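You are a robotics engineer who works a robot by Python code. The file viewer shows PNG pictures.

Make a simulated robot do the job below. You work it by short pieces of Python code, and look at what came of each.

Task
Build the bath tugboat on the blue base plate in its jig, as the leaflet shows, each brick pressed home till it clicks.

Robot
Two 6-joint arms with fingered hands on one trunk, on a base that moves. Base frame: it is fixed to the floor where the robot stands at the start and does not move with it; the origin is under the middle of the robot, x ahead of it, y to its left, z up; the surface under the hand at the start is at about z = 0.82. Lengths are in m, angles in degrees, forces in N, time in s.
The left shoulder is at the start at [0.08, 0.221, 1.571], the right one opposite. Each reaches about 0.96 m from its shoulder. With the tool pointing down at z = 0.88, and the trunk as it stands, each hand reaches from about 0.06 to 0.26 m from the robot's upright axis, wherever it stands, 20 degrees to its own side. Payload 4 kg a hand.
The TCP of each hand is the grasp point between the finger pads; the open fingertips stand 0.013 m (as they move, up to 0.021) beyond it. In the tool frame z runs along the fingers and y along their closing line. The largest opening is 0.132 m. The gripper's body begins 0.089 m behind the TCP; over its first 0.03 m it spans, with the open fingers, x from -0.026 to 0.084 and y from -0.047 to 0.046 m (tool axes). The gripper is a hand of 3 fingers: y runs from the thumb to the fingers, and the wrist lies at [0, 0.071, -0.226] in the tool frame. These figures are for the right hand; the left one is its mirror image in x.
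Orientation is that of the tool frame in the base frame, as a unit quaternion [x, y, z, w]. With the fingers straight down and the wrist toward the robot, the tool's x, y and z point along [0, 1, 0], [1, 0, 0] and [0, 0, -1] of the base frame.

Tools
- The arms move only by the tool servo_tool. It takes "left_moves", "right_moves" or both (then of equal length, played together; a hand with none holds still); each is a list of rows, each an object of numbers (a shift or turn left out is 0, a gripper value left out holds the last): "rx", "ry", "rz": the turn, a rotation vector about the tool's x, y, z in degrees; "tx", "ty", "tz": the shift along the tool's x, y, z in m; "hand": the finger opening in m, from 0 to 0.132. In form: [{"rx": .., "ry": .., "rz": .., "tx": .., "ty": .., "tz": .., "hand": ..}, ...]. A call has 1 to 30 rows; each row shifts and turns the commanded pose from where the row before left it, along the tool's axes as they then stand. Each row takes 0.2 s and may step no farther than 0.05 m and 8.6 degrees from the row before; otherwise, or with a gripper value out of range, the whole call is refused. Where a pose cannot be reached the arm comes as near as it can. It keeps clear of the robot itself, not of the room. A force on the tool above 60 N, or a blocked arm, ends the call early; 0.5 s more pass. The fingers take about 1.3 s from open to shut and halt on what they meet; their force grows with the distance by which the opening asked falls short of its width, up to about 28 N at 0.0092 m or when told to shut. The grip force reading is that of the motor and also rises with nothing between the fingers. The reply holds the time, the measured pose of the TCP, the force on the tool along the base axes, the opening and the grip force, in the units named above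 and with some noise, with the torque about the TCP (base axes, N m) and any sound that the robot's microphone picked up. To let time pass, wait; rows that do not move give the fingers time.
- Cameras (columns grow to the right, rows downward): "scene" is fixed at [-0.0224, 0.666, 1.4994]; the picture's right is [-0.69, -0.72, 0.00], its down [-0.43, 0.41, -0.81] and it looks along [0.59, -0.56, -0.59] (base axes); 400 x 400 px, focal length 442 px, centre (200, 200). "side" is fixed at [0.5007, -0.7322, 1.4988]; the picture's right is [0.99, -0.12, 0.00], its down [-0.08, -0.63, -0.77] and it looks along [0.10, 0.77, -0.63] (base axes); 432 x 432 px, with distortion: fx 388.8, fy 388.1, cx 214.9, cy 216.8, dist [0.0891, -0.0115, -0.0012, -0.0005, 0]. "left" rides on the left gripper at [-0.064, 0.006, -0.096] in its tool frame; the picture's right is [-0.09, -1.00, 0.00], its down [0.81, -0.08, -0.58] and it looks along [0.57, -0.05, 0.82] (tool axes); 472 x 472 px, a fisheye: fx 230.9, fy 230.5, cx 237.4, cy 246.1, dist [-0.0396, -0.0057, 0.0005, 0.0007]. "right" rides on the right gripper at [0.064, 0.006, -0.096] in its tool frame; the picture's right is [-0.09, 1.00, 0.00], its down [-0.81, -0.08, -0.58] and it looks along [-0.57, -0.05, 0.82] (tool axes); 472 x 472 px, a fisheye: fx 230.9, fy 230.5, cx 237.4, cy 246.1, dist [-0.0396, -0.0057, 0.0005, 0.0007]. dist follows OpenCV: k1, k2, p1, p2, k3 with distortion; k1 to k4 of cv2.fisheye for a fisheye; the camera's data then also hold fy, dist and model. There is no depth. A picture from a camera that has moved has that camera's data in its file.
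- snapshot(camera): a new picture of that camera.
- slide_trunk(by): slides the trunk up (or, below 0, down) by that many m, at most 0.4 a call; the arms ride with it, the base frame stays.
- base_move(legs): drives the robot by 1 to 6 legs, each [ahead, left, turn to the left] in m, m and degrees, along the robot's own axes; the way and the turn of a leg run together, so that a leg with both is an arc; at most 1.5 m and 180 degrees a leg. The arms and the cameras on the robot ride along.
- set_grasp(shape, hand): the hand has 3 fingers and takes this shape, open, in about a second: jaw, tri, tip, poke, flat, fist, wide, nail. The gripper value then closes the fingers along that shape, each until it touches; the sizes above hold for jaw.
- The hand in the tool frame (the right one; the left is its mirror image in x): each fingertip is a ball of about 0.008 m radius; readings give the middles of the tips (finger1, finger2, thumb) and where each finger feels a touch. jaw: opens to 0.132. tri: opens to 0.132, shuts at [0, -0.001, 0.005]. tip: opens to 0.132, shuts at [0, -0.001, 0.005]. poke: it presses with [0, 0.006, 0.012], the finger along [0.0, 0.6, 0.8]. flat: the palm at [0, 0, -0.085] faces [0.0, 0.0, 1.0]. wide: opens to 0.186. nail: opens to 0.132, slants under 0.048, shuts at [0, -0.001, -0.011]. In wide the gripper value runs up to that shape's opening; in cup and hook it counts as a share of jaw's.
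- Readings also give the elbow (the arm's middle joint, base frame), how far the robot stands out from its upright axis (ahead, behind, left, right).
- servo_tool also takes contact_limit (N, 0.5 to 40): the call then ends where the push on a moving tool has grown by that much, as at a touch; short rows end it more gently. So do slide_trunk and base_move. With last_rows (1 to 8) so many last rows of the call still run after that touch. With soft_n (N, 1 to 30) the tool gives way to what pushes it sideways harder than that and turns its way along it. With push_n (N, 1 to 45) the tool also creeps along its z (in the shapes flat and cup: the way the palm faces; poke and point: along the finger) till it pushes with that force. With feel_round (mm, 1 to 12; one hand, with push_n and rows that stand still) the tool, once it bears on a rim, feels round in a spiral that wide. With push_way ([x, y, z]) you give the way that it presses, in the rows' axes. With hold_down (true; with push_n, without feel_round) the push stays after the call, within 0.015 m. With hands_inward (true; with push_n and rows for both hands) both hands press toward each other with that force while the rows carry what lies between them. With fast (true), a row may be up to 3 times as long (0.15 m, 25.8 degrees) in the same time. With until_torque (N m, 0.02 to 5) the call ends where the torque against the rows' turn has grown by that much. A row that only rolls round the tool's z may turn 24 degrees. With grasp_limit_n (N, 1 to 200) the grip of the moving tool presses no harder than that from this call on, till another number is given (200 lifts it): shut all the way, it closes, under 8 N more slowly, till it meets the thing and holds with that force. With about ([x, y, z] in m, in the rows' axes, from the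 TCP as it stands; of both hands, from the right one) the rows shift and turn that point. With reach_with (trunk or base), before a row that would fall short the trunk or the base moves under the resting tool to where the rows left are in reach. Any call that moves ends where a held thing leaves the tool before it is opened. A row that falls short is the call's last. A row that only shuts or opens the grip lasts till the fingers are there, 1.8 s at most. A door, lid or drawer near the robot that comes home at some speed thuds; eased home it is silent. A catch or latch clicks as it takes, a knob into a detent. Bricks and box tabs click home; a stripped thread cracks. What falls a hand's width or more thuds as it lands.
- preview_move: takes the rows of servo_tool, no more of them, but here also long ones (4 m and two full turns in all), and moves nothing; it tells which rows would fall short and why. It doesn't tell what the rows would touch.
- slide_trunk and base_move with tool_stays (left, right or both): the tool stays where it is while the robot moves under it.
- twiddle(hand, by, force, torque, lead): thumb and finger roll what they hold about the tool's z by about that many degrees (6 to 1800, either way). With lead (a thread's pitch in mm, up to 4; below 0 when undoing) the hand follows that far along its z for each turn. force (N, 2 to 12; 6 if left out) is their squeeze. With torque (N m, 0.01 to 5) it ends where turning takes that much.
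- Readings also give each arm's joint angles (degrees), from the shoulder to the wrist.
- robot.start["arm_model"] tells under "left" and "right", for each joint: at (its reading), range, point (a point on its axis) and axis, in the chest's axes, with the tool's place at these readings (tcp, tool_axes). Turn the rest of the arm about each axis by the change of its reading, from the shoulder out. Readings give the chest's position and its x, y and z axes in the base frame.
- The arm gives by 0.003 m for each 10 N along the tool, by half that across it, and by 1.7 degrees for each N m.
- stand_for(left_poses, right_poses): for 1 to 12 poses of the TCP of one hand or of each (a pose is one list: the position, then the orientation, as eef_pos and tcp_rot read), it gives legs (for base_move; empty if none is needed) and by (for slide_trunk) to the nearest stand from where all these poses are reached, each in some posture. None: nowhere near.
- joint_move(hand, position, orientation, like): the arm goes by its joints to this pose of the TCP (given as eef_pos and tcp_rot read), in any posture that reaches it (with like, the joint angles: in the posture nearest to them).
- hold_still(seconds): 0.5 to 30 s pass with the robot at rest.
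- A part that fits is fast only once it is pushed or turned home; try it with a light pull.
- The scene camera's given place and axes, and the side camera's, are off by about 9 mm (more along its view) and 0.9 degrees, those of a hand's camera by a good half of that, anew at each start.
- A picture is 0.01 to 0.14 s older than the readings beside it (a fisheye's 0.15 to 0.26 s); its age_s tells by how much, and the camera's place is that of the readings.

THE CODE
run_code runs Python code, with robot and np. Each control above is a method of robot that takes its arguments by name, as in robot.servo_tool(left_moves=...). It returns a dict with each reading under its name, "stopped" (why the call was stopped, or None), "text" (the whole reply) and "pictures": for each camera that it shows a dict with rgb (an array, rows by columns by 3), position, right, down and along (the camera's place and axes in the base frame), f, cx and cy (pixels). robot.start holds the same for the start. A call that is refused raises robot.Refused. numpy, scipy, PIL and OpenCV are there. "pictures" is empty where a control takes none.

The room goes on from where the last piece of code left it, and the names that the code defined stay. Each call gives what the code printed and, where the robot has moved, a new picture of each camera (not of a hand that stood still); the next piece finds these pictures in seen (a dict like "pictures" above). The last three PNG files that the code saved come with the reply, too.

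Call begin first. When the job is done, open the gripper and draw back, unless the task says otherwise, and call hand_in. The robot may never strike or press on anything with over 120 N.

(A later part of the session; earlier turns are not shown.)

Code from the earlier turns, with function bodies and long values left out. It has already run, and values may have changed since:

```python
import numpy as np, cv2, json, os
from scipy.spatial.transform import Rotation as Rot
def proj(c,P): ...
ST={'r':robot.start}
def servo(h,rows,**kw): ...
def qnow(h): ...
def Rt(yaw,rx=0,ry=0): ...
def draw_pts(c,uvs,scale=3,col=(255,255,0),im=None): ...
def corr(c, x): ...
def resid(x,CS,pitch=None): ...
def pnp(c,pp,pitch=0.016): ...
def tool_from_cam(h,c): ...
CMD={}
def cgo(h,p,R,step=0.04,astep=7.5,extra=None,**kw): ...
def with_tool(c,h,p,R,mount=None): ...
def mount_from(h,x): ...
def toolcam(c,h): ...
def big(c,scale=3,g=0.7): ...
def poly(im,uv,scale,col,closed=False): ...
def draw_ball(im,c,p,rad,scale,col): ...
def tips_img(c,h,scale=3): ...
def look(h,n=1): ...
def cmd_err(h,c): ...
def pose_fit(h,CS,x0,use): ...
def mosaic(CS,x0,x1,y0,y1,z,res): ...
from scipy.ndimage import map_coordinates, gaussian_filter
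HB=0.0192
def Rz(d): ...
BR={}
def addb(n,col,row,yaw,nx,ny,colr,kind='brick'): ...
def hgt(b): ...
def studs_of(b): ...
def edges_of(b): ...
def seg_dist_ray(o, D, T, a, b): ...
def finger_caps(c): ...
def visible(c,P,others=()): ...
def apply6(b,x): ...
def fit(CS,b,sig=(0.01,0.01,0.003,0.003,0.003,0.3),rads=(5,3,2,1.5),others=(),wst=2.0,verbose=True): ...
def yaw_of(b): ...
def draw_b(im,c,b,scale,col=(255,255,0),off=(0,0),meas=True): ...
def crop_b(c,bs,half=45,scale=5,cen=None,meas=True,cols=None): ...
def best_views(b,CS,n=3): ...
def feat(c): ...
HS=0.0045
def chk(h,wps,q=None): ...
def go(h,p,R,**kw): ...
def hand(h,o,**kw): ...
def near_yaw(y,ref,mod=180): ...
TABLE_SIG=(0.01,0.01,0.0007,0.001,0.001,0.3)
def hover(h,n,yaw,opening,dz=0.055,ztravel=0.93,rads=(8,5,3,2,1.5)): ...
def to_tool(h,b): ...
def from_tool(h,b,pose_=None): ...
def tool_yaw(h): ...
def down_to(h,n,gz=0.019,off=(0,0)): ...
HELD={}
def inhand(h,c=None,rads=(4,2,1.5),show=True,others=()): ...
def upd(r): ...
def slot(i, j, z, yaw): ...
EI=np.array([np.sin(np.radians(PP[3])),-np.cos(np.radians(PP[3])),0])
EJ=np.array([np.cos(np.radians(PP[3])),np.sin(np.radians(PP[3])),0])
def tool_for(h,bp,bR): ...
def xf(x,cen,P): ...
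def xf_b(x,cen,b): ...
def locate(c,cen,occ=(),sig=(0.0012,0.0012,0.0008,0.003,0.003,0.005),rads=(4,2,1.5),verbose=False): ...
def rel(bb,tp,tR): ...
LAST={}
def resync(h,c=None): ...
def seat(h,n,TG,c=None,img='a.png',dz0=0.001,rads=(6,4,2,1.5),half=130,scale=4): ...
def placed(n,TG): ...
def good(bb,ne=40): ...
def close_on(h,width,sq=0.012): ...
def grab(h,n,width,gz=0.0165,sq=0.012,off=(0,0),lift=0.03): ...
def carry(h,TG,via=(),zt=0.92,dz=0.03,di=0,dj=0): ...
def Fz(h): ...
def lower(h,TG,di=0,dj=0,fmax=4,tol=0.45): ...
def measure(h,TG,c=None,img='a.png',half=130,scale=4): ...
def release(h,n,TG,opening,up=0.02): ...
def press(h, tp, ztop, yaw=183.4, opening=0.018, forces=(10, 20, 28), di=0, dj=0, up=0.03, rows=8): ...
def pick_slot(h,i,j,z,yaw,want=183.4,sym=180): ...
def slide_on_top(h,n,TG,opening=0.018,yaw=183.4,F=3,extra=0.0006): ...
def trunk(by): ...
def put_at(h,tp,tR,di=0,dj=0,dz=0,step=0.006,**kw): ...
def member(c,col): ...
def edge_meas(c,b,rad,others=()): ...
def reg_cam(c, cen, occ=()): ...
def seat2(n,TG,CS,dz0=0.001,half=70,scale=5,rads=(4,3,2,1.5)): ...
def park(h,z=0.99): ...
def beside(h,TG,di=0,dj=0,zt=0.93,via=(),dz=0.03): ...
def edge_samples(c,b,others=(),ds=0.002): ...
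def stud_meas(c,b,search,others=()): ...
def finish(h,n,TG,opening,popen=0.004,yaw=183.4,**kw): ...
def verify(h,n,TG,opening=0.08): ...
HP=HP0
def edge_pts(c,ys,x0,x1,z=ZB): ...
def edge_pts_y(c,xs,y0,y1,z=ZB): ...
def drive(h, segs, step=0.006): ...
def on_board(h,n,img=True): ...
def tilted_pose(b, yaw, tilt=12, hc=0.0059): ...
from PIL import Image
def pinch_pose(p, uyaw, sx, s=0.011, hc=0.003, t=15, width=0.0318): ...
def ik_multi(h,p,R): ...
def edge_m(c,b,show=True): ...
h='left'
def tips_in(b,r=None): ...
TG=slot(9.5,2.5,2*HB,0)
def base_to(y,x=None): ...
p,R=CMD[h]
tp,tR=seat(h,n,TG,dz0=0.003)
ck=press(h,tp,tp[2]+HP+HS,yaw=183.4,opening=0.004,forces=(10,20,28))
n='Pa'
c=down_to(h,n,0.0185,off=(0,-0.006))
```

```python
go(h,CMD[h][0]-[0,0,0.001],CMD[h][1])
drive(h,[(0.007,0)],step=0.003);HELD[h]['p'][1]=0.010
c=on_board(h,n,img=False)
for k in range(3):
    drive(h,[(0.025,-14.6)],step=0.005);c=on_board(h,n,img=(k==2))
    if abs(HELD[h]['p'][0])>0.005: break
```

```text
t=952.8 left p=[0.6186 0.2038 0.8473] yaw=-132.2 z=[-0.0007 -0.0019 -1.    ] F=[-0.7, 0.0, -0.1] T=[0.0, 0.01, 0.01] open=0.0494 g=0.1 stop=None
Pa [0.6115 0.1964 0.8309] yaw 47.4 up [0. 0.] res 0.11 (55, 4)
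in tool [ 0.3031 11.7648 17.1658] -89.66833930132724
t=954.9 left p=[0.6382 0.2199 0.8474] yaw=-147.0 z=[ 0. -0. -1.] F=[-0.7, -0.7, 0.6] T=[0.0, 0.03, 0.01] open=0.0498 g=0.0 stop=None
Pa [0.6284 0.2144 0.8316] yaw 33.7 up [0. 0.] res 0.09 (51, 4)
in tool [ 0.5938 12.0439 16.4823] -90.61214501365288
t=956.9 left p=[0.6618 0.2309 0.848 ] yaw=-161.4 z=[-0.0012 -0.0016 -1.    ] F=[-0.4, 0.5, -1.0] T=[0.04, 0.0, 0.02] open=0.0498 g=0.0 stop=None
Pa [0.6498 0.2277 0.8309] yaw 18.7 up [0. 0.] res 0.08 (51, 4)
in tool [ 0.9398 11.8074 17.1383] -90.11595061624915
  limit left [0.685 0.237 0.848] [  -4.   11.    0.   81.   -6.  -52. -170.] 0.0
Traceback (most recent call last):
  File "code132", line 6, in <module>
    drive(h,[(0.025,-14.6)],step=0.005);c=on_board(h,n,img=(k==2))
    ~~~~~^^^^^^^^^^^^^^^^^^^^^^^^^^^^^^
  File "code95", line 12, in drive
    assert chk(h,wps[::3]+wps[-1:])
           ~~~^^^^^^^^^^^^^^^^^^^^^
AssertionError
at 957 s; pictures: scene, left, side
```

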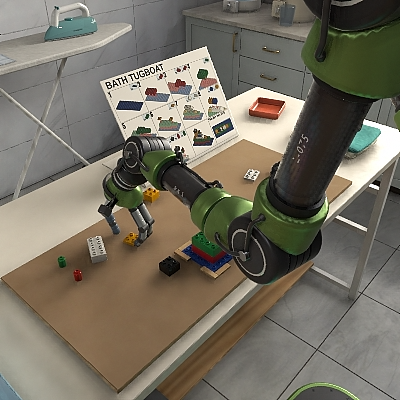

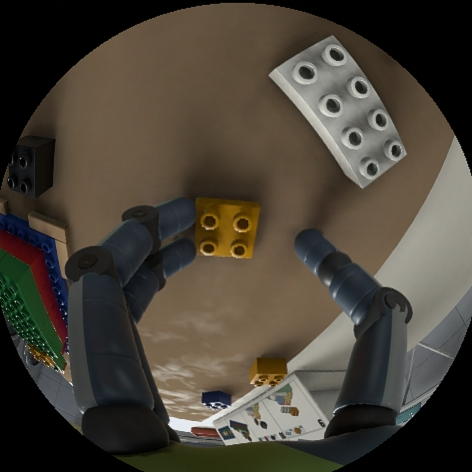

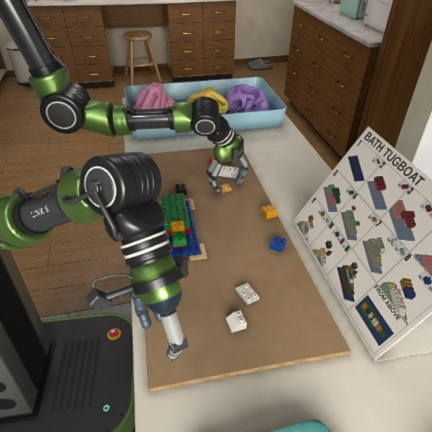

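```python
drive(h,[(0.025,185.6-tool_yaw(h)%360)],step=0.005);c=on_board(h,n,img=False)
drive(h,[(0.035,0)],step=0.006);c=on_board(h,n,img=False)
drive(h,[(0.032,0)],step=0.006);c=on_board(h,n,img=False)
def edge_mx(c,b,show=True):
    ys=b['p'][1]+np.r_[-0.06:-0.028:0.004,0.024:0.06:0.004]
    xe=0.767-0.078*(b['p'][1]-0.21)
    E=edge_pts(c,ys,xe-0.009,xe+0.009,z=b['p'][2])
    k=np.polyfit(E[:,0]-b['p'][1],E[:,1],1);res=E[:,1]-np.polyval(k,E[:,0]-b['p'][1]);ok=np.abs(res)<max(0.0004,2*np.median(np.abs(res)))
    k=np.polyfit(E[ok,0]-b['p'][1],E[ok,1],1)
    m=(k[1]-b['p'][0])*np.cos(np.arctan(k[0]))
    print('edge x %.4f dir %.1f  centre inside by %.1f mm; yaw %.1f'%(k[1],-np.degrees(np.arctan(k[0])),m*1000,yaw_of(b)),len(E),ok.sum(),np.round(np.abs(res).max()*1000,1))
    if show:
        cen=proj(c,b['p'])[0];half=110;u0,v0=np.clip(np.round(cen).astype(int)-half,0,472-2*half)
        im=crop_b(c,[b],half,4,cen=cen);draw_pts(None,proj(c,np.c_[E[:,::-1],np.full(len(E),b['p'][2])])-[u0,v0],4,(255,0,0),im);Image.fromarray(im).save('a.png')
    return m,k
m,k=edge_mx(c,BR[n])
```

```text
t=958.9 left p=[0.6854 0.2372 0.8473] yaw=-174.2 z=[-0.007  -0.0018 -1.    ] F=[1.1, -0.9, 0.1] T=[0.03, 0.01, 0.01] open=0.0498 g=0.0 stop=None
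Pa [0.6736 0.2351 0.8315] yaw 5.5 up [0. 0.] res 0.11 (54, 4)
in tool [ 1.3282 11.6329 16.518 ] -89.8968802242222
t=961.0 left p=[0.7183 0.2398 0.848 ] yaw=-174.2 z=[-0.007  -0.0018 -1.    ] F=[0.6, -0.3, 0.3] T=[0.0, 0.01, 0.03] open=0.0498 g=0.0 stop=None
Pa [0.7085 0.2383 0.8319] yaw 5.4 up [ 0. -0.] res 0.10 (55, 4)
in tool [ 1.5538 11.6001 16.0969] -89.76795784155559
t=963.2 left p=[0.7508 0.2444 0.8479] yaw=-174.2 z=[-0.007  -0.0018 -1.    ] F=[-0.6, 0.9, 0.3] T=[0.01, 0.02, 0.01] open=0.0501 g=0.1 stop=None
Pa [0.7399 0.2415 0.832 ] yaw 5.3 up [-0. -0.] res 0.08 (53, 4)
in tool [ 1.4645 12.0585 16.0448] -89.69161948899783
edge x 0.7664 dir 4.1  centre inside by 26.5 mm; yaw 5.3 17 17 0.3
at 964 s; pictures: scene, left, side, a.png
```

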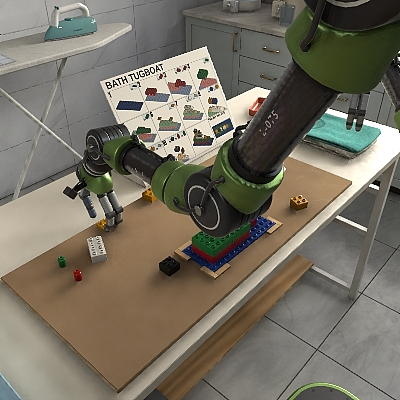

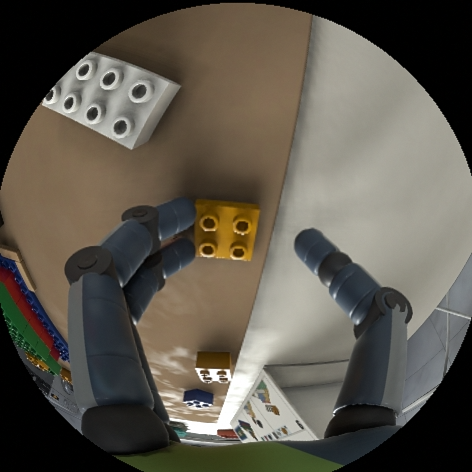

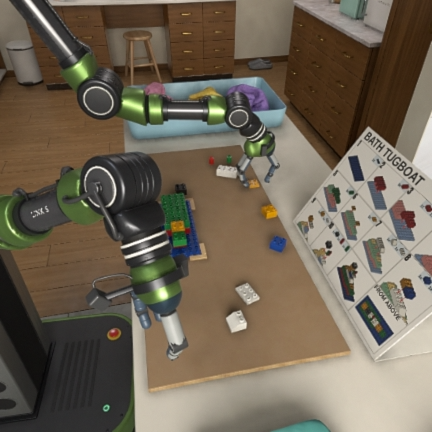

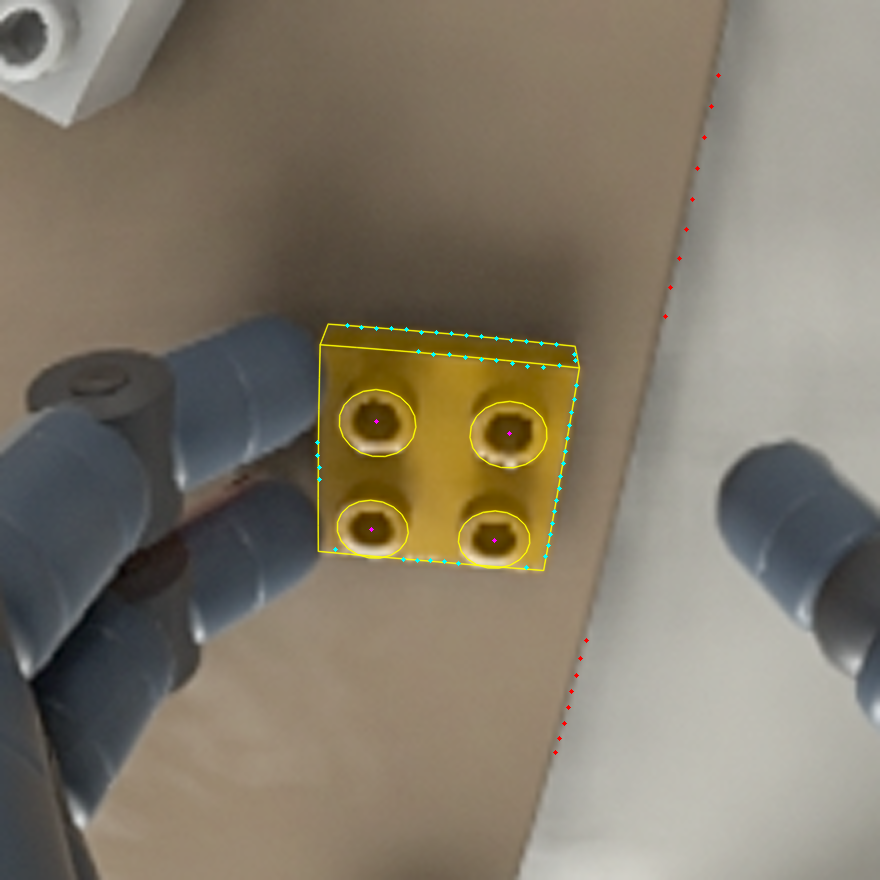

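```python
for it in range(7):
    if m<0.0043: break
    L=(m-0.008) if m>0.012 else min(0.002,m-0.0037)
    drive(h,[(L,0)],step=0.004 if L>0.004 else 0.001)
    c=on_board(h,n,img=False);m,k=edge_mx(c,BR[n])
```

```text
t=965.0 left p=[0.7679 0.2448 0.8468] yaw=-174.2 z=[-0.007  -0.0018 -1.    ] F=[-0.2, -0.3, 0.5] T=[0.01, 0.05, 0.01] open=0.0501 g=0.1 stop=None
Pa [0.7584 0.243  0.8318] yaw 5.1 up [0. 0.] res 0.09 (53, 4)
in tool [ 1.8094 11.951  16.1874] -89.5074756281687
edge x 0.7672 dir 3.9  centre inside by 8.8 mm; yaw 5.1 17 11 3.4
t=966.3 left p=[0.7708 0.2455 0.8455] yaw=-174.2 z=[-0.007  -0.0018 -1.    ] F=[0.2, 0.1, 0.1] T=[-0.02, 0.01, 0.0] open=0.0501 g=0.0 stop=None
Pa [0.7605 0.243  0.8322] yaw 5.0 up [0. 0.] res 0.07 (54, 4)
in tool [ 1.9589 11.8735 15.8   ] -89.44769246028889
edge x 0.7682 dir 1.7  centre inside by 7.7 mm; yaw 5.0 17 11 2.4
t=967.6 left p=[0.7734 0.2434 0.8471] yaw=-174.2 z=[-0.007  -0.0018 -1.    ] F=[0.1, 0.0, 0.3] T=[0.02, -0.03, 0.0] open=0.0501 g=0.1 stop=None
Pa [0.7626 0.2436 0.8321] yaw 5.2 up [0. 0.] res 0.10 (55, 4)
in tool [ 1.611  11.6871 15.9448] -89.63861029667832
edge x 0.7687 dir 1.6  centre inside by 6.1 mm; yaw 5.2 17 12 3.6
t=968.8 left p=[0.7763 0.2462 0.8477] yaw=-174.2 z=[-0.007  -0.0018 -1.    ] F=[0.0, 0.2, 0.2] T=[0.02, -0.02, -0.03] open=0.0501 g=0.1 stop=None
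Pa [0.7646 0.2432 0.8318] yaw 4.9 up [0. 0.] res 0.07 (53, 4)
in tool [ 2.1417 11.7427 16.2458] -89.32499342448916
edge x 0.7683 dir 1.9  centre inside by 3.7 mm; yaw 4.9 17 11 4.0
at 969 s; pictures: scene, left, side, a.png
```

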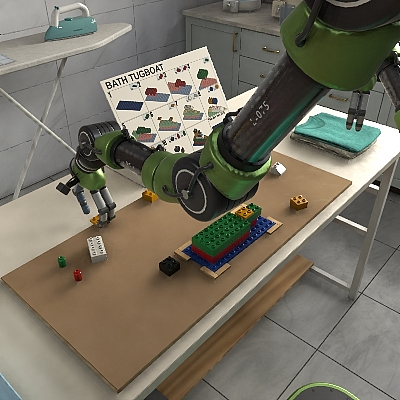

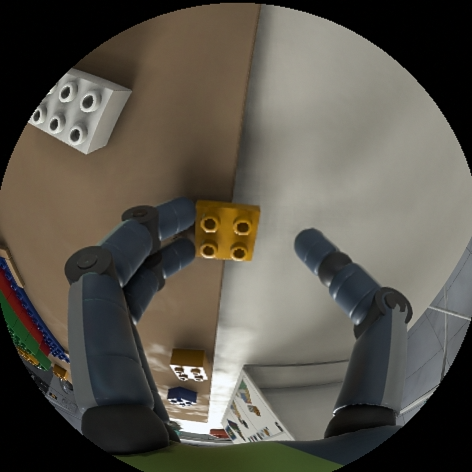

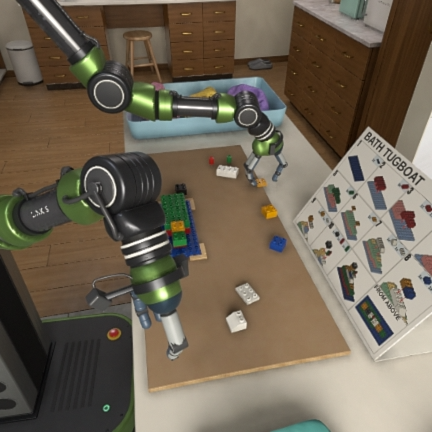

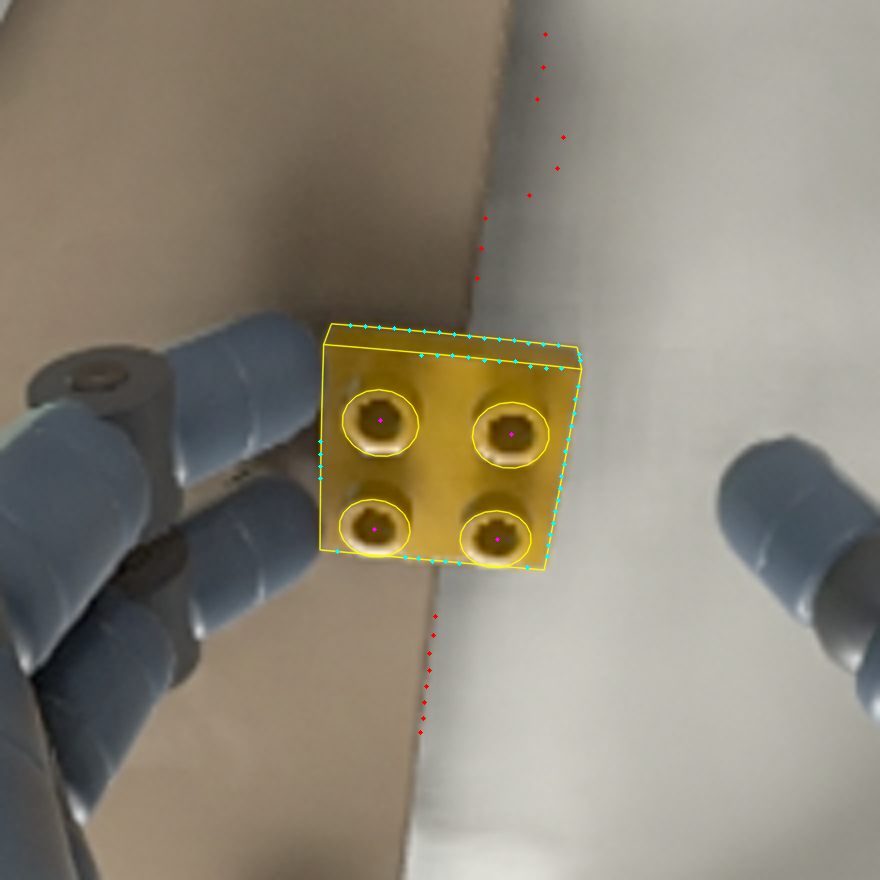

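```python
b=BR[n]
a=np.radians(4.1);u=np.array([np.cos(a),np.sin(a),0]);v=np.array([-np.sin(a),np.cos(a),0])
ss=np.arange(-0.004,0.0071,0.0005)
print(np.round(ss*1000,1))
for t0 in (0.02,0.03,0.045,-0.035,-0.05):
    acc=[]
    for t in t0+np.arange(-0.003,0.0031,0.001):
        P=b['p']+ss[:,None]*u+t*v;uv=proj(c,P)
        acc.append([map_coordinates(c['rgb'][...,k].astype(float),[uv[:,1],uv[:,0]],order=1) for k in range(3)])
    A=np.mean(acc,0);print(t0,'R',np.round(A[0]).astype(int));print('   R-B',np.round(A[0]-A[2]).astype(int))
print(ST['r'].get('left_touch'))
```

```text
[-4.  -3.5 -3.  -2.5 -2.  -1.5 -1.  -0.5  0.   0.5  1.   1.5  2.   2.5  3.   3.5  4.   4.5  5.   5.5  6.   6.5  7. ]
0.02 R [49 50 50 51 51 51 52 52 49 46 45 54 63 66 67 68 69 70 71 72 75 78 81]
   R-B [21 21 21 21 21 21 21 21 21 21 19 15 11  8  7  6  6  7  7  7  8  8  8]
0.03 R [73 73 73 73 73 74 73 72 68 63 59 61 68 69 69 70 70 70 71 74 77 80 84]
   R-B [28 28 28 28 28 28 28 28 27 25 22 17 12  8  7  7  8  8  8  8  9  9 10]
0.045 R [ 97  97  99  99 100 101 101 100  95  88  77  68  63  61  61  64  65  66  69  72  75  79  82]
   R-B [34 35 36 36 36 36 36 36 34 32 27 20 13  8  8  8  9  9 10 10 10 11 11]
-0.035 R [124 124 124 125 125 125 125 124 118 107  98 101 109 117 121 123 125 127 131 133 135 138 142]
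   R-B [42 43 43 43 43 43 43 42 40 37 32 24 17 12 10  9  9  9  9  9  9 10 10]
-0.05 R [124 125 125 125 125 125 126 124 117 108 100 106 122 128 130 130 131 134 136 138 141 144 147]
   R-B [44 44 44 45 45 45 45 43 41 37 32 25 18 13 10  9  8  9  9 10 10 10 10]
None
at 969 s; pictures: none, as the robot has not moved
```

```python
for k in range(3):
    p,R=CMD[h];go(h,p+0.001*R[:,1]*(1+k),R,step=0.001);servo(h,[{},{}])
    c=look(h);bb=fit([c],BR[n],(0.003,0.003,0.002,0.1,0.1,0.1),rads=(5,3,2,1.5))
    if np.degrees(np.abs(bb['R'][:2,2]).max())>2.5: break
Image.fromarray(crop_b(c,[bb],110,4)).save('a.png')
```

```text
Pa [0.7648 0.244  0.8315] yaw 4.9 up [-0.3  0.1] res 0.11 (58, 4)
Pa [0.7643 0.2435 0.832 ] yaw 5.0 up [-0.5  0.4] res 0.07 (67, 4)
Pa [0.7646 0.244  0.8327] yaw 5.1 up [ 0.  -0.1] res 0.08 (68, 4)
at 975 s; pictures: scene, left, side, a.png
```

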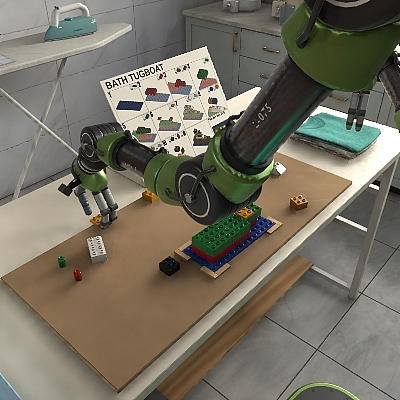

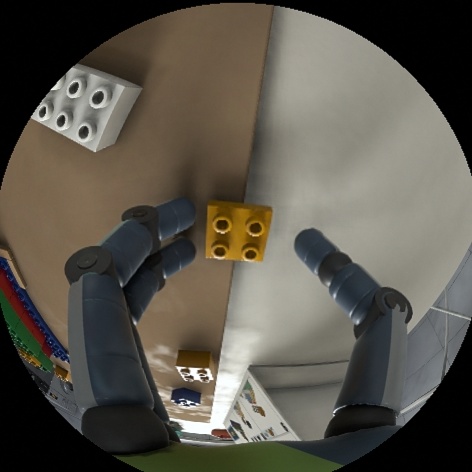

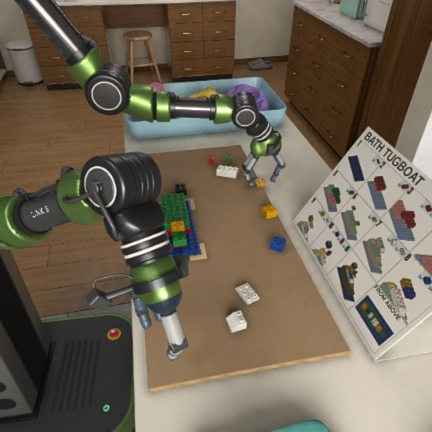

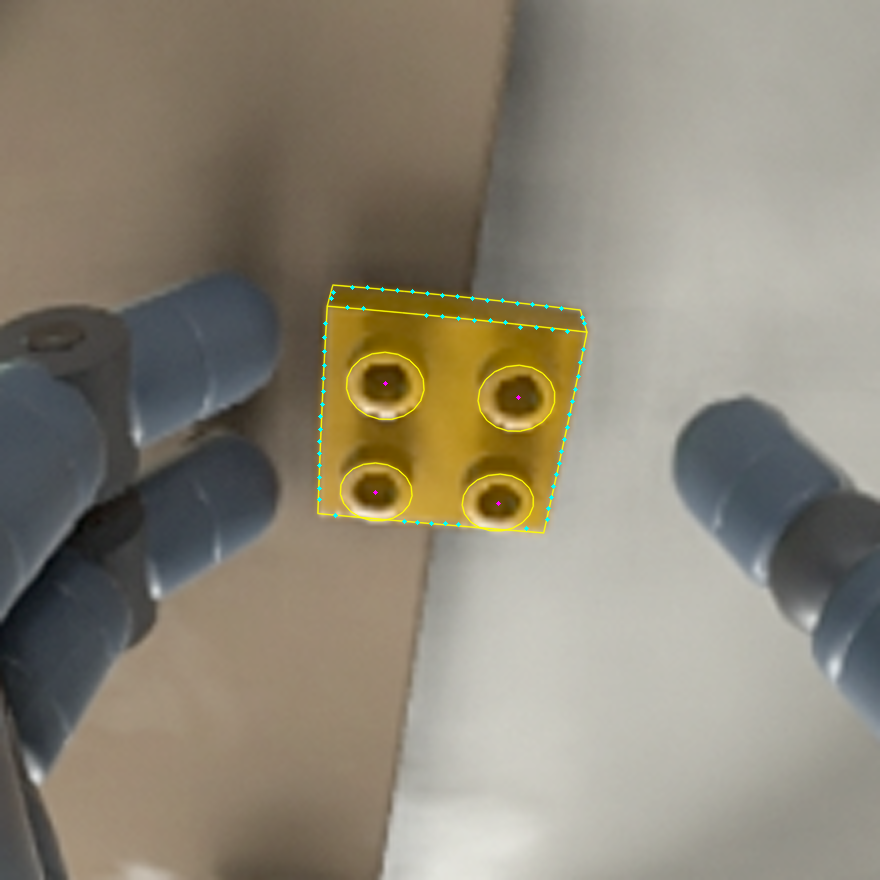

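```python
BR[n]=bb;BR[n]['R']=Rz(yaw_of(bb))
p,R=CMD[h];go(h,p+[0,0,0.03],R,step=0.008);go(h,[0.70,0.26,0.93],Rt(215))
base_to(-0.06)
b=BR[n]
pp,RR=pinch_pose(b['p'],yaw_of(b),1,s=0.011,hc=0.003)
go(h,[pp[0]-0.02,pp[1],0.92],RR,extra={'hand':0.037})
go(h,pp+[0,0,0.035],RR,step=0.015)
resync(h);c=look(h);print(cmd_err(h,c),qnow(h))
bb=fit([c],b,TABLE_SIG,rads=(10,7,4,2,1.5));BR[n]=bb
Image.fromarray(crop_b(c,[bb],110,4)).save('a.png')
```

```text
None [0.091, -0.0552, -0.2] [0.0922, -0.0575, 1.4634]
(array([0.4, 0.1, 0.1]), array([0.06, 0.02, 0.02])) [  1.9  32.    0.   53.8 -37.2 -85.2 -64.6]
Pa [0.7657 0.2427 0.8312] yaw 5.3 up [ 0. -0.] res 0.19 (73, 4)
at 985 s; pictures: scene, right, left, side, a.png
```

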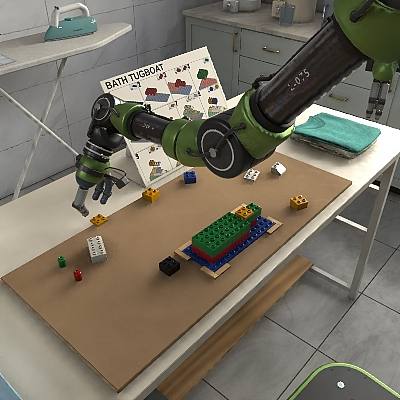

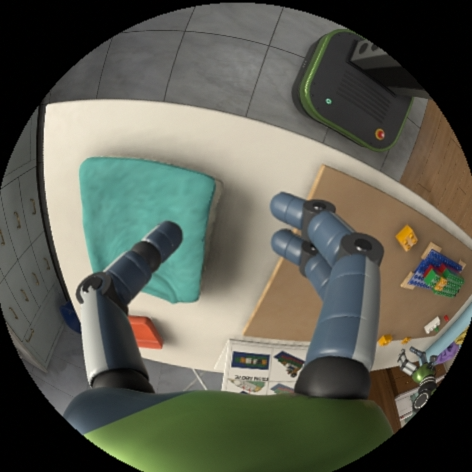

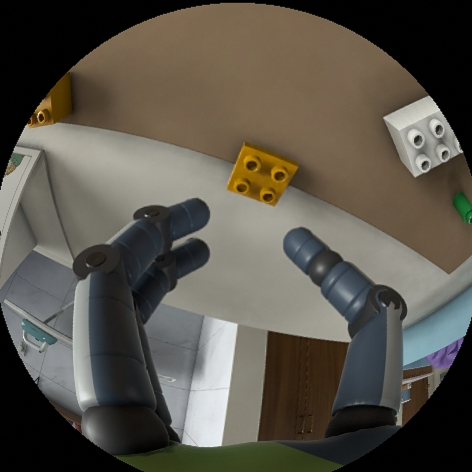

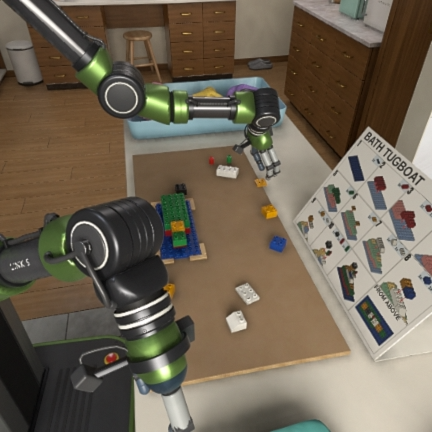

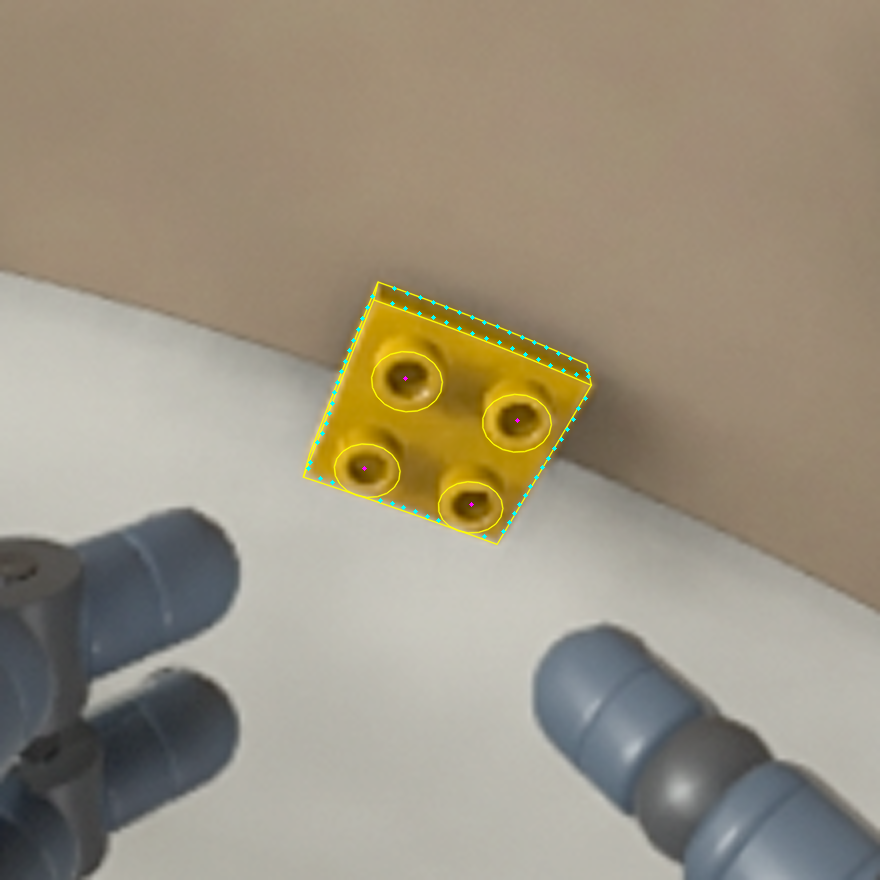

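```python
b=BR[n]
for hc in (0.018,0.009):
    pp,RR=pinch_pose(b['p'],yaw_of(b),1,s=0.011,hc=hc)
    go(h,[pp[0],pp[1],CMD[h][0][2]],RR);go(h,pp,RR,step=0.005)
    c=look(h);b=fit([c],b,TABLE_SIG,rads=(5,3,2,1.5));BR[n]=b;print(tips_in(b))
pp,RR=pinch_pose(b['p'],yaw_of(b),1,s=0.011,hc=0.004)
go(h,pp,RR,step=0.002);r=servo(h,[{},{}]);print(r[h+'_mean force'],r.get(h+'_touch'))
c=look(h);b=fit([c],b,TABLE_SIG,rads=(5,3,2,1.5));BR[n]=b;T=tips_in(b);print(T)
Image.fromarray(crop_b(c,[b],90,5)).save('a.png')
```

```text
Pa [0.7658 0.2422 0.8302] yaw 5.6 up [ 0. -0.] res 0.16 (70, 4)
[[ 11.  -28.1  18.8]
 [ 33.9 -21.5  25.5]
 [ 10.1  28.   18.7]]
Pa [0.7664 0.243  0.8305] yaw 5.2 up [ 0. -0.] res 0.19 (69, 4)
[[ 10.8 -29.2   8.4]
 [ 33.5 -22.4  15.2]
 [  9.2  26.8   8.4]]
[-0.23, 0.61, 0.23] None
Pa [0.7658 0.2426 0.8306] yaw 5.4 up [ 0. -0.] res 0.24 (69, 4)
[[ 11.7 -28.2   3.7]
 [ 34.6 -21.6  10.4]
 [ 10.7  27.9   3.6]]
at 991 s; pictures: scene, left, side, a.png
```

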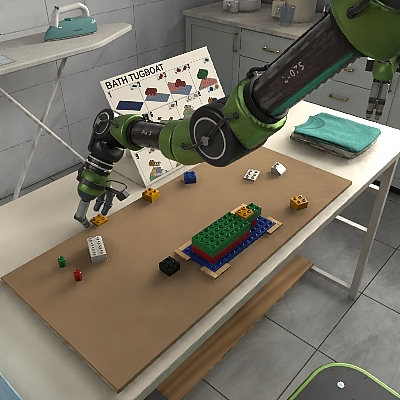

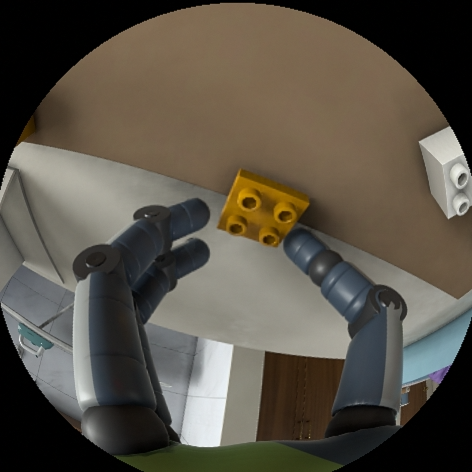

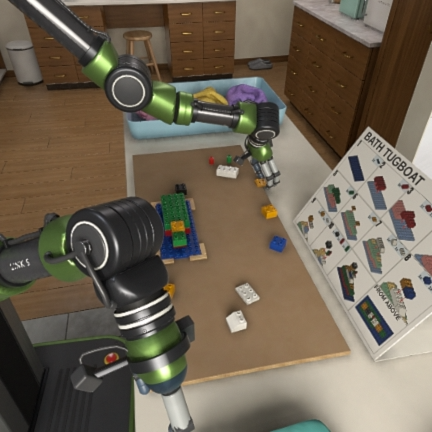

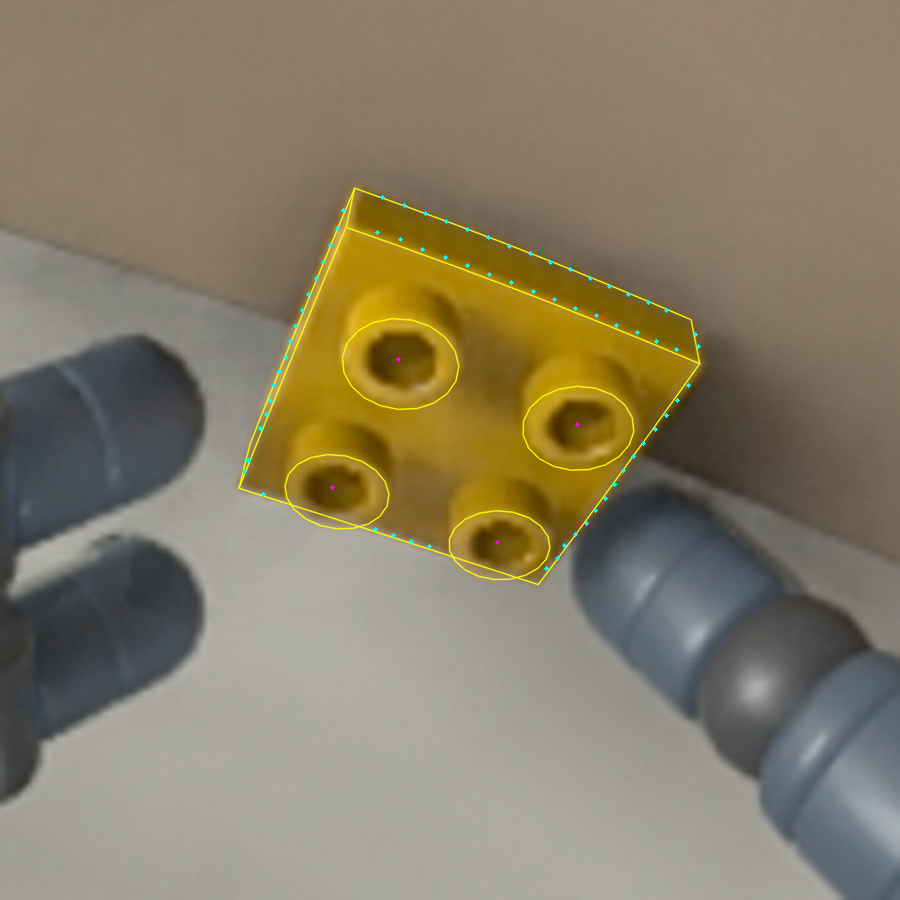

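```python
go(h,CMD[h][0]+[-0.0004,0,0.0003],CMD[h][1])
HELD[h]=to_tool(h,b)
for o in (0.031,0.027,0.023,0.0195):
    r=servo(h,[{'hand':o},{},{}]);print(o,r['stopped'],r[h+'_opening'],r[h+'_grip_force'],r[h+'_mean force'],r.get(h+'_touch'))
r=cgo(h,CMD[h][0]+[0,0,0.004],CMD[h][1],step=0.002);print(r['stopped'],r[h+'_opening'],r[h+'_grip_force'],r[h+'_force'],r.get(h+'_touch'))
c,bb=inhand(h,rads=(8,6,4,2,1.5));print(tips_in(bb),np.degrees(bb['R'][:2,2]))
Image.fromarray(crop_b(c,[bb],90,5)).save('a.png')
```

```text
0.031 None 0.0281 0.9 [0.0, -0.02, 0.03] [[-0.0097, 0.0163, 0.0048], None, [-0.0024, -0.0146, 0.0042]]
0.027 None 0.027 0.5 [-0.12, 0.03, 0.2] [[-0.0098, 0.0157, 0.0048], None, [-0.0023, -0.0142, 0.004]]
0.023 None 0.0242 3.9 [0.1, 0.22, -0.24] [[-0.0099, 0.0172, 0.0047], None, [-0.0016, -0.0141, 0.0043]]
0.0195 None 0.0217 6.6 [-0.01, -0.35, 0.24] [[-0.0098, 0.0182, 0.0059], None, [-0.0017, -0.0116, 0.0046]]
None 0.0225 8.7 [0.1, 0.7, 1.0] [[-0.0096, 0.0184, 0.0053], None, [-0.0023, -0.0136, 0.0042]]
in hand Pa mm [-18.5  -0.8   4.3] up [18.   8.4] yaw 15.9 res 0.17 (55, 4) open 0.0227 g 9.1
[[ 12.4 -20.1   4.7]
 [ 30.1  -3.5  13.2]
 [ 11.8  22.6   3.5]] [ 4.7026 -1.8378]
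at 999 s; pictures: scene, left, side, a.png
```

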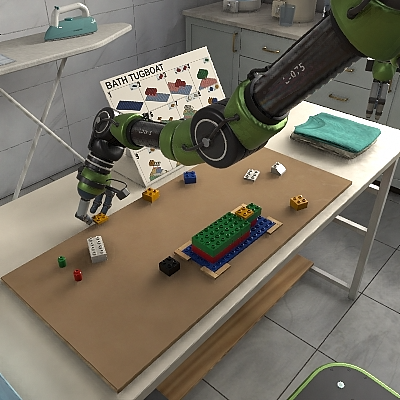

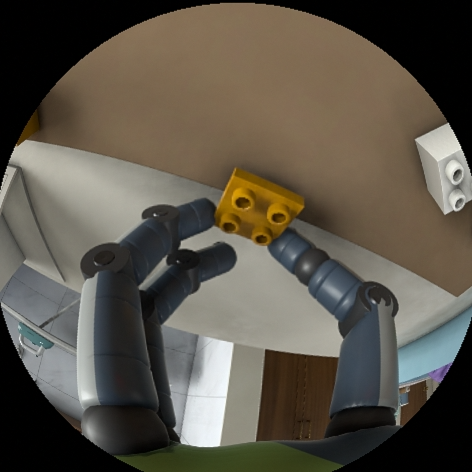

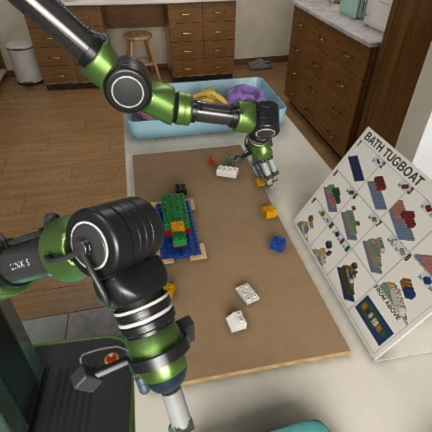

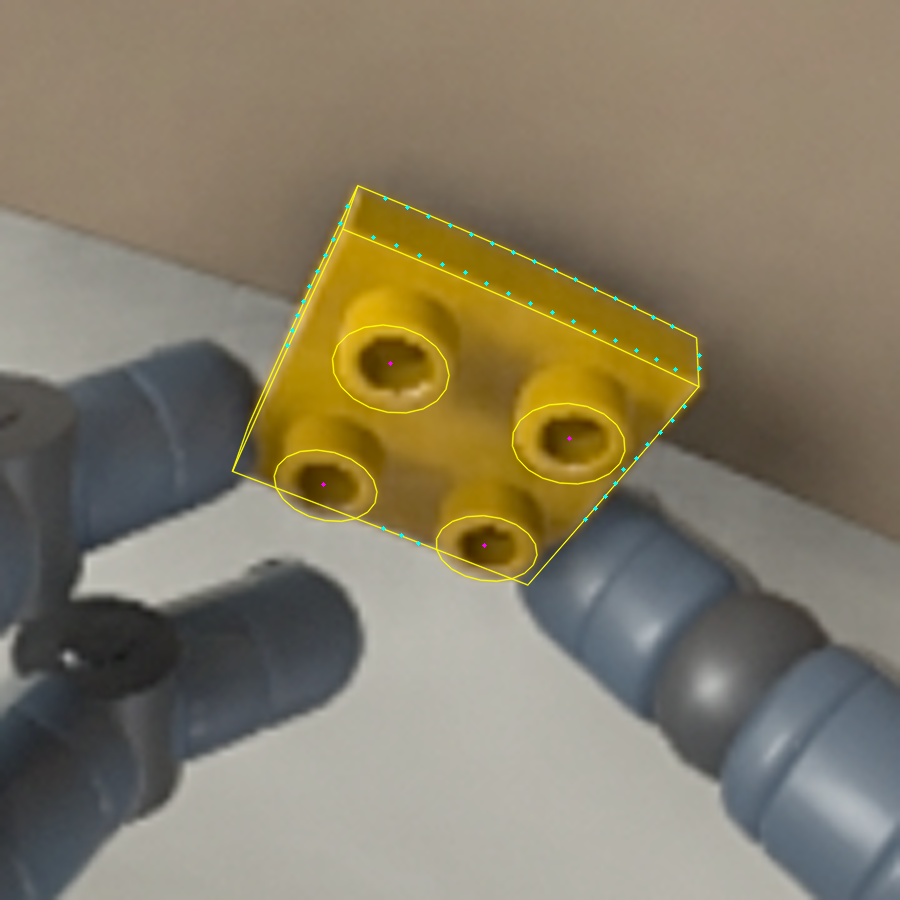

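```python
TG=slot(1.5,2.5,2*HB,0)
p,R=CMD[h]
go(h,p+[-0.03,-0.005,0.014],R,step=0.008)
go(h,[p[0]-0.09,p[1]-0.04,0.915],R,step=0.02)
c,bb=inhand(h,rads=(6,4,2,1.5));print(tips_in(bb),np.degrees(bb['R'][:2,2]))
p2,R2=tool_for(h,*TG)
print(chk(h,[([p2[0],p2[1],0.915],R2),(p2,R2)]),ik_multi(h,p2+[0,0,0.03],R2))
```

```text
in hand Pa mm [-18.4  -0.8   4.4] up [18.3  8.5] yaw 16.1 res 0.14 (50, 4) open 0.0227 g 9.0
[[ 12.3 -20.1   4.9]
 [ 29.9  -3.4  13.5]
 [ 11.6  22.6   3.7]] [ 5.0286 -1.8533]
True [array([ -15.,  -13.,    0.,  117.,  -37., -107.,  -59.]), array([-15., -13.,   0., 117., 143., 107., 121.])]
at 1003 s; pictures: scene, left, side
```

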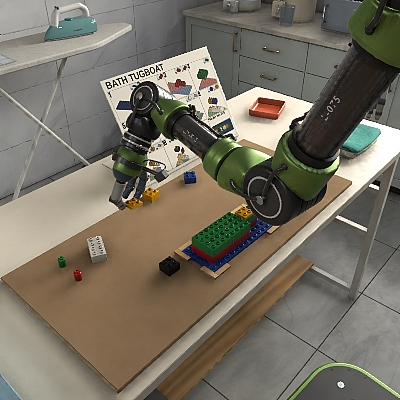

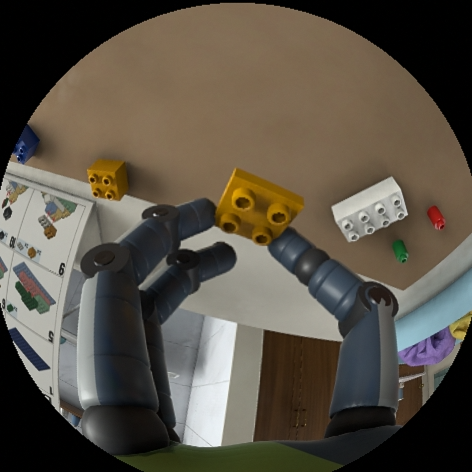

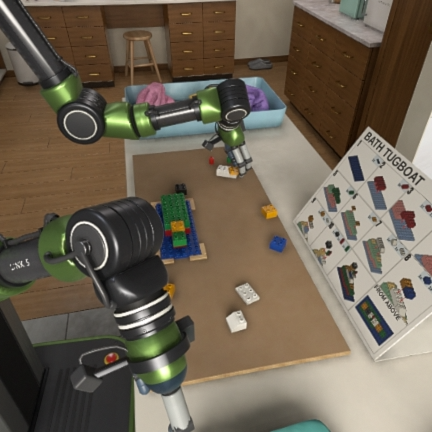

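```python
go(h,[p2[0],p2[1],0.915],R2,step=0.03)
tp,tR=measure(h,TG)
RT=Rot.from_rotvec(np.radians(5)*EJ).as_matrix()
if (RT@EI)[2]<0: RT=RT.T
put_at(h,tp,RT@tR,dz=0.014);tp,tR=measure(h,TG)
for k in range(3):
    put_at(h,tp,RT@tR,dz=0.0085,step=0.004);tp,tR=measure(h,TG);print(ST['r'].get(h+'_touch'))
    if np.hypot(*LAST['d'][:2])<0.4 and abs(LAST['a'][2])<0.6: break
for k in range(5):
    go(h,CMD[h][0]-[0,0,0.0008],CMD[h][1]);servo(h,[{},{}]);tp,tR=measure(h,TG);print(ST['r'].get(h+'_touch'))
    if Fz(h)>0.8 or LAST['d'][2]<5.2: break
```

```text
off slot [ 0.26 -2.7  29.2 ] rot [ 0.9 -0.8 -0.5] F [-0.5  0.1  0.1] | hand [-18.7  -1.1   4. ] g 8.6 0.09 (55, 4) | ref [ 2.1  0.7 -0.5] 36 316 0.12
off slot [ 0.34  0.1  13.83] rot [ 0.2 -5.5  0.3] F [-0.   0.3 -0.2] | hand [-18.8  -1.2   4.2] g 7.1 0.07 (55, 4) | ref [ 2.   1.  -0.5] 29 314 0.11
off slot [-0.53  0.12  8.55] rot [ 0.2 -4.8 -0.1] F [0.1 0.  0.1] | hand [-18.8  -1.2   4.2] g 7.6 0.11 (54, 4) | ref [ 1.9  0.5 -0.6] 24 299 0.10
[[-0.0101, 0.0174, 0.0051], None, [-0.002, -0.0133, 0.004]]
off slot [-0.55  0.17  8.41] rot [ 0.6 -5.  -0.1] F [-0.1  0.4 -0.4] | hand [-18.7  -1.2   4.2] g 6.6 0.09 (54, 4) | ref [ 1.9 -0.  -0.5] 24 305 0.10
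[[-0.0113, 0.0179, 0.0059], None, [-0.0019, -0.0133, 0.0046]]
off slot [ 0.88 -0.54  8.58] rot [-0.2 -4.6  0.1] F [0.2 0.  0.3] | hand [-18.7  -1.    4.1] g 8.1 0.08 (55, 4) | ref [ 2.4  0.6 -0.4] 25 302 0.10
[[-0.0098, 0.0184, 0.0059], None, [-0.0021, -0.0127, 0.0041]]
off slot [1.27 0.51 8.09] rot [-0.9 -5.   0.4] F [1.6 0.6 1.2] | hand [-18.9  -1.    4.2] g 9.3 0.08 (56, 4) | ref [ 1.2  1.  -0.9] 25 299 0.10
[[-0.0108, 0.0175, 0.0069], None, [-0.0019, -0.0135, 0.0038]]
at 1014 s; pictures: scene, left, side, a.png
```

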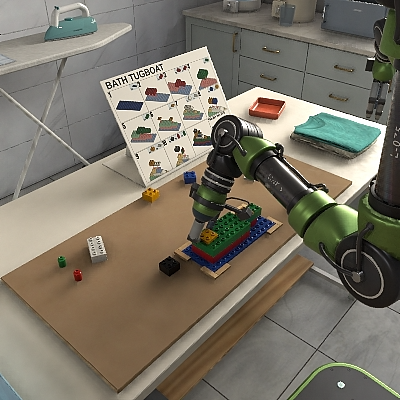

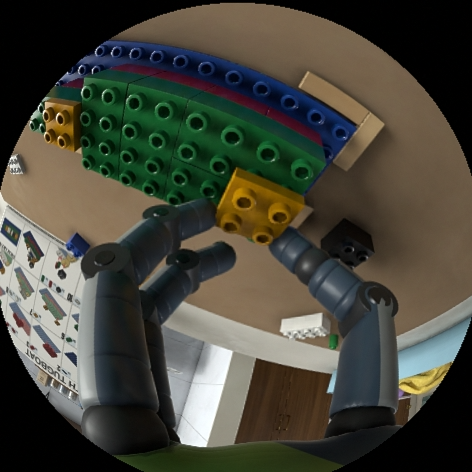

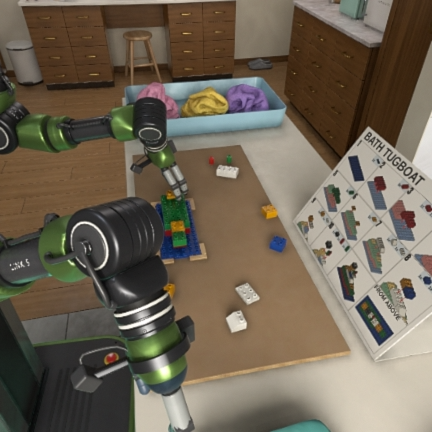

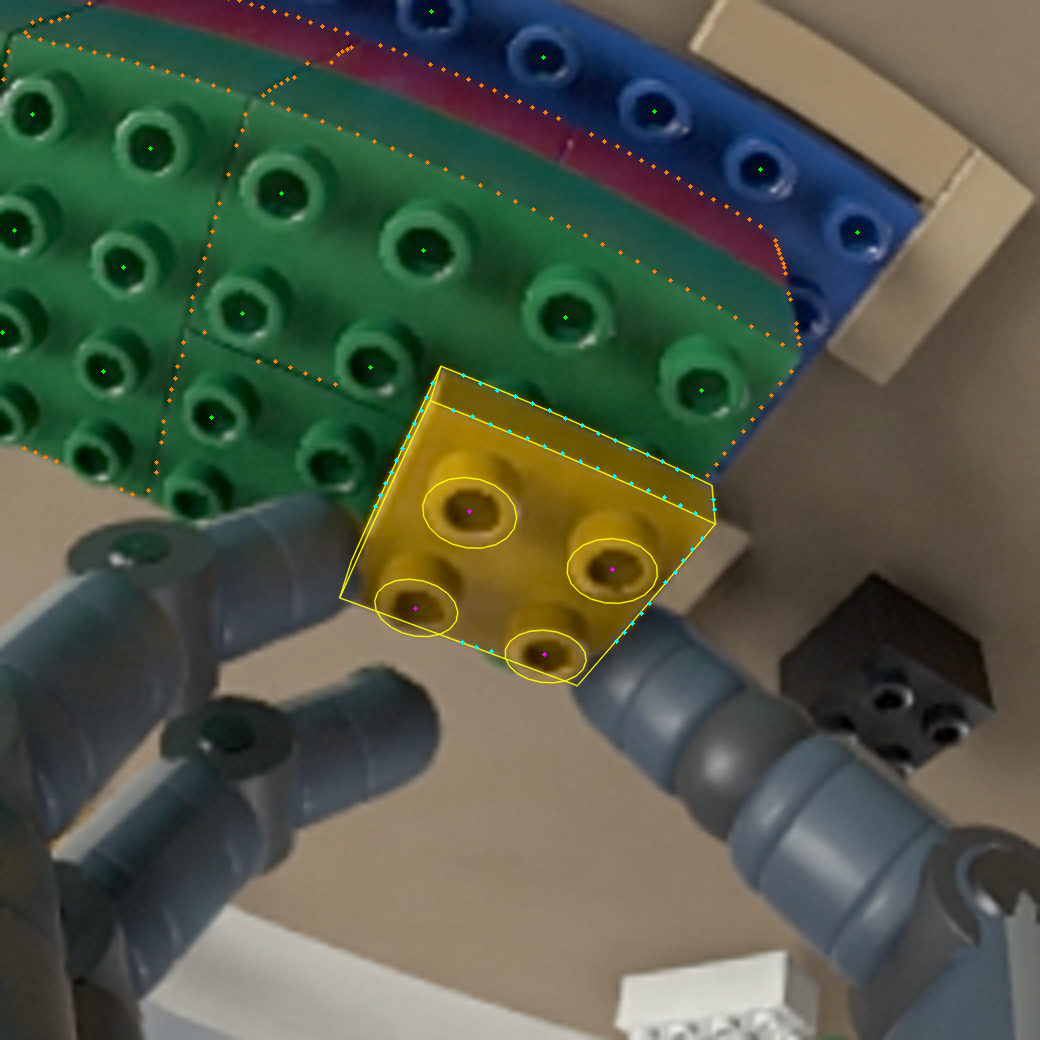

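```python
go(h,CMD[h][0]+[0,0,0.0015],CMD[h][1]);servo(h,[{},{}]);tp,tR=measure(h,TG)
RT=Rot.from_rotvec(np.radians(9)*EJ).as_matrix()
if (RT@EI)[2]<0: RT=RT.T
put_at(h,tp,RT@tR,dz=0.008,step=0.003);servo(h,[{},{}]);tp,tR=measure(h,TG)
for k in range(4):
    d=LAST['d']
    go(h,CMD[h][0]-0.7e-3*(d[0]*EI+d[1]*EJ)-[0,0,max(0,d[2]-6.9)*0.8e-3],CMD[h][1]);servo(h,[{},{}]);tp,tR=measure(h,TG)
    if np.hypot(*LAST['d'][:2])<0.5 and (LAST['d'][2]<7.2 or Fz(h)>0.6): break
```

```text
off slot [1.29 0.29 9.02] rot [-0.9 -4.3  0.1] F [-0.   0.2 -0.1] | hand [-18.8  -0.8   4.1] g 9.4 0.10 (55, 4) | ref [ 1.5  0.8 -0.1] 27 292 0.10
off slot [-0.06 -0.44  7.94] rot [ 0.5 -8.8  0.2] F [-0.1 -0.3 -0.2] | hand [-18.8  -0.9   4.1] g 8.5 0.11 (57, 4) | ref [ 1.9  0.9 -0.1] 23 299 0.10
off slot [-0.62  0.06  7.15] rot [ 0.9 -9.4  0.3] F [ 0.3 -0.2  0. ] | hand [-18.7  -1.2   4.3] g 8.0 0.11 (55, 4) | ref [ 1.8  0.5 -0.4] 22 302 0.10
off slot [0.44 0.39 6.75] rot [ 1.1 -9.4  0.3] F [-0.2  0.1  0.3] | hand [-18.7  -1.    4.2] g 9.3 0.07 (56, 4) | ref [ 1.4  1.  -0. ] 23 301 0.09
off slot [-0.17 -0.18  6.76] rot [ 0.9 -9.1  0.4] F [-0.2 -0.   0.2] | hand [-18.8  -0.8   4.2] g 8.2 0.07 (57, 4) | ref [ 1.8  0.5 -0. ] 22 305 0.10
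at 1023 s; pictures: scene, left, side, a.png
```

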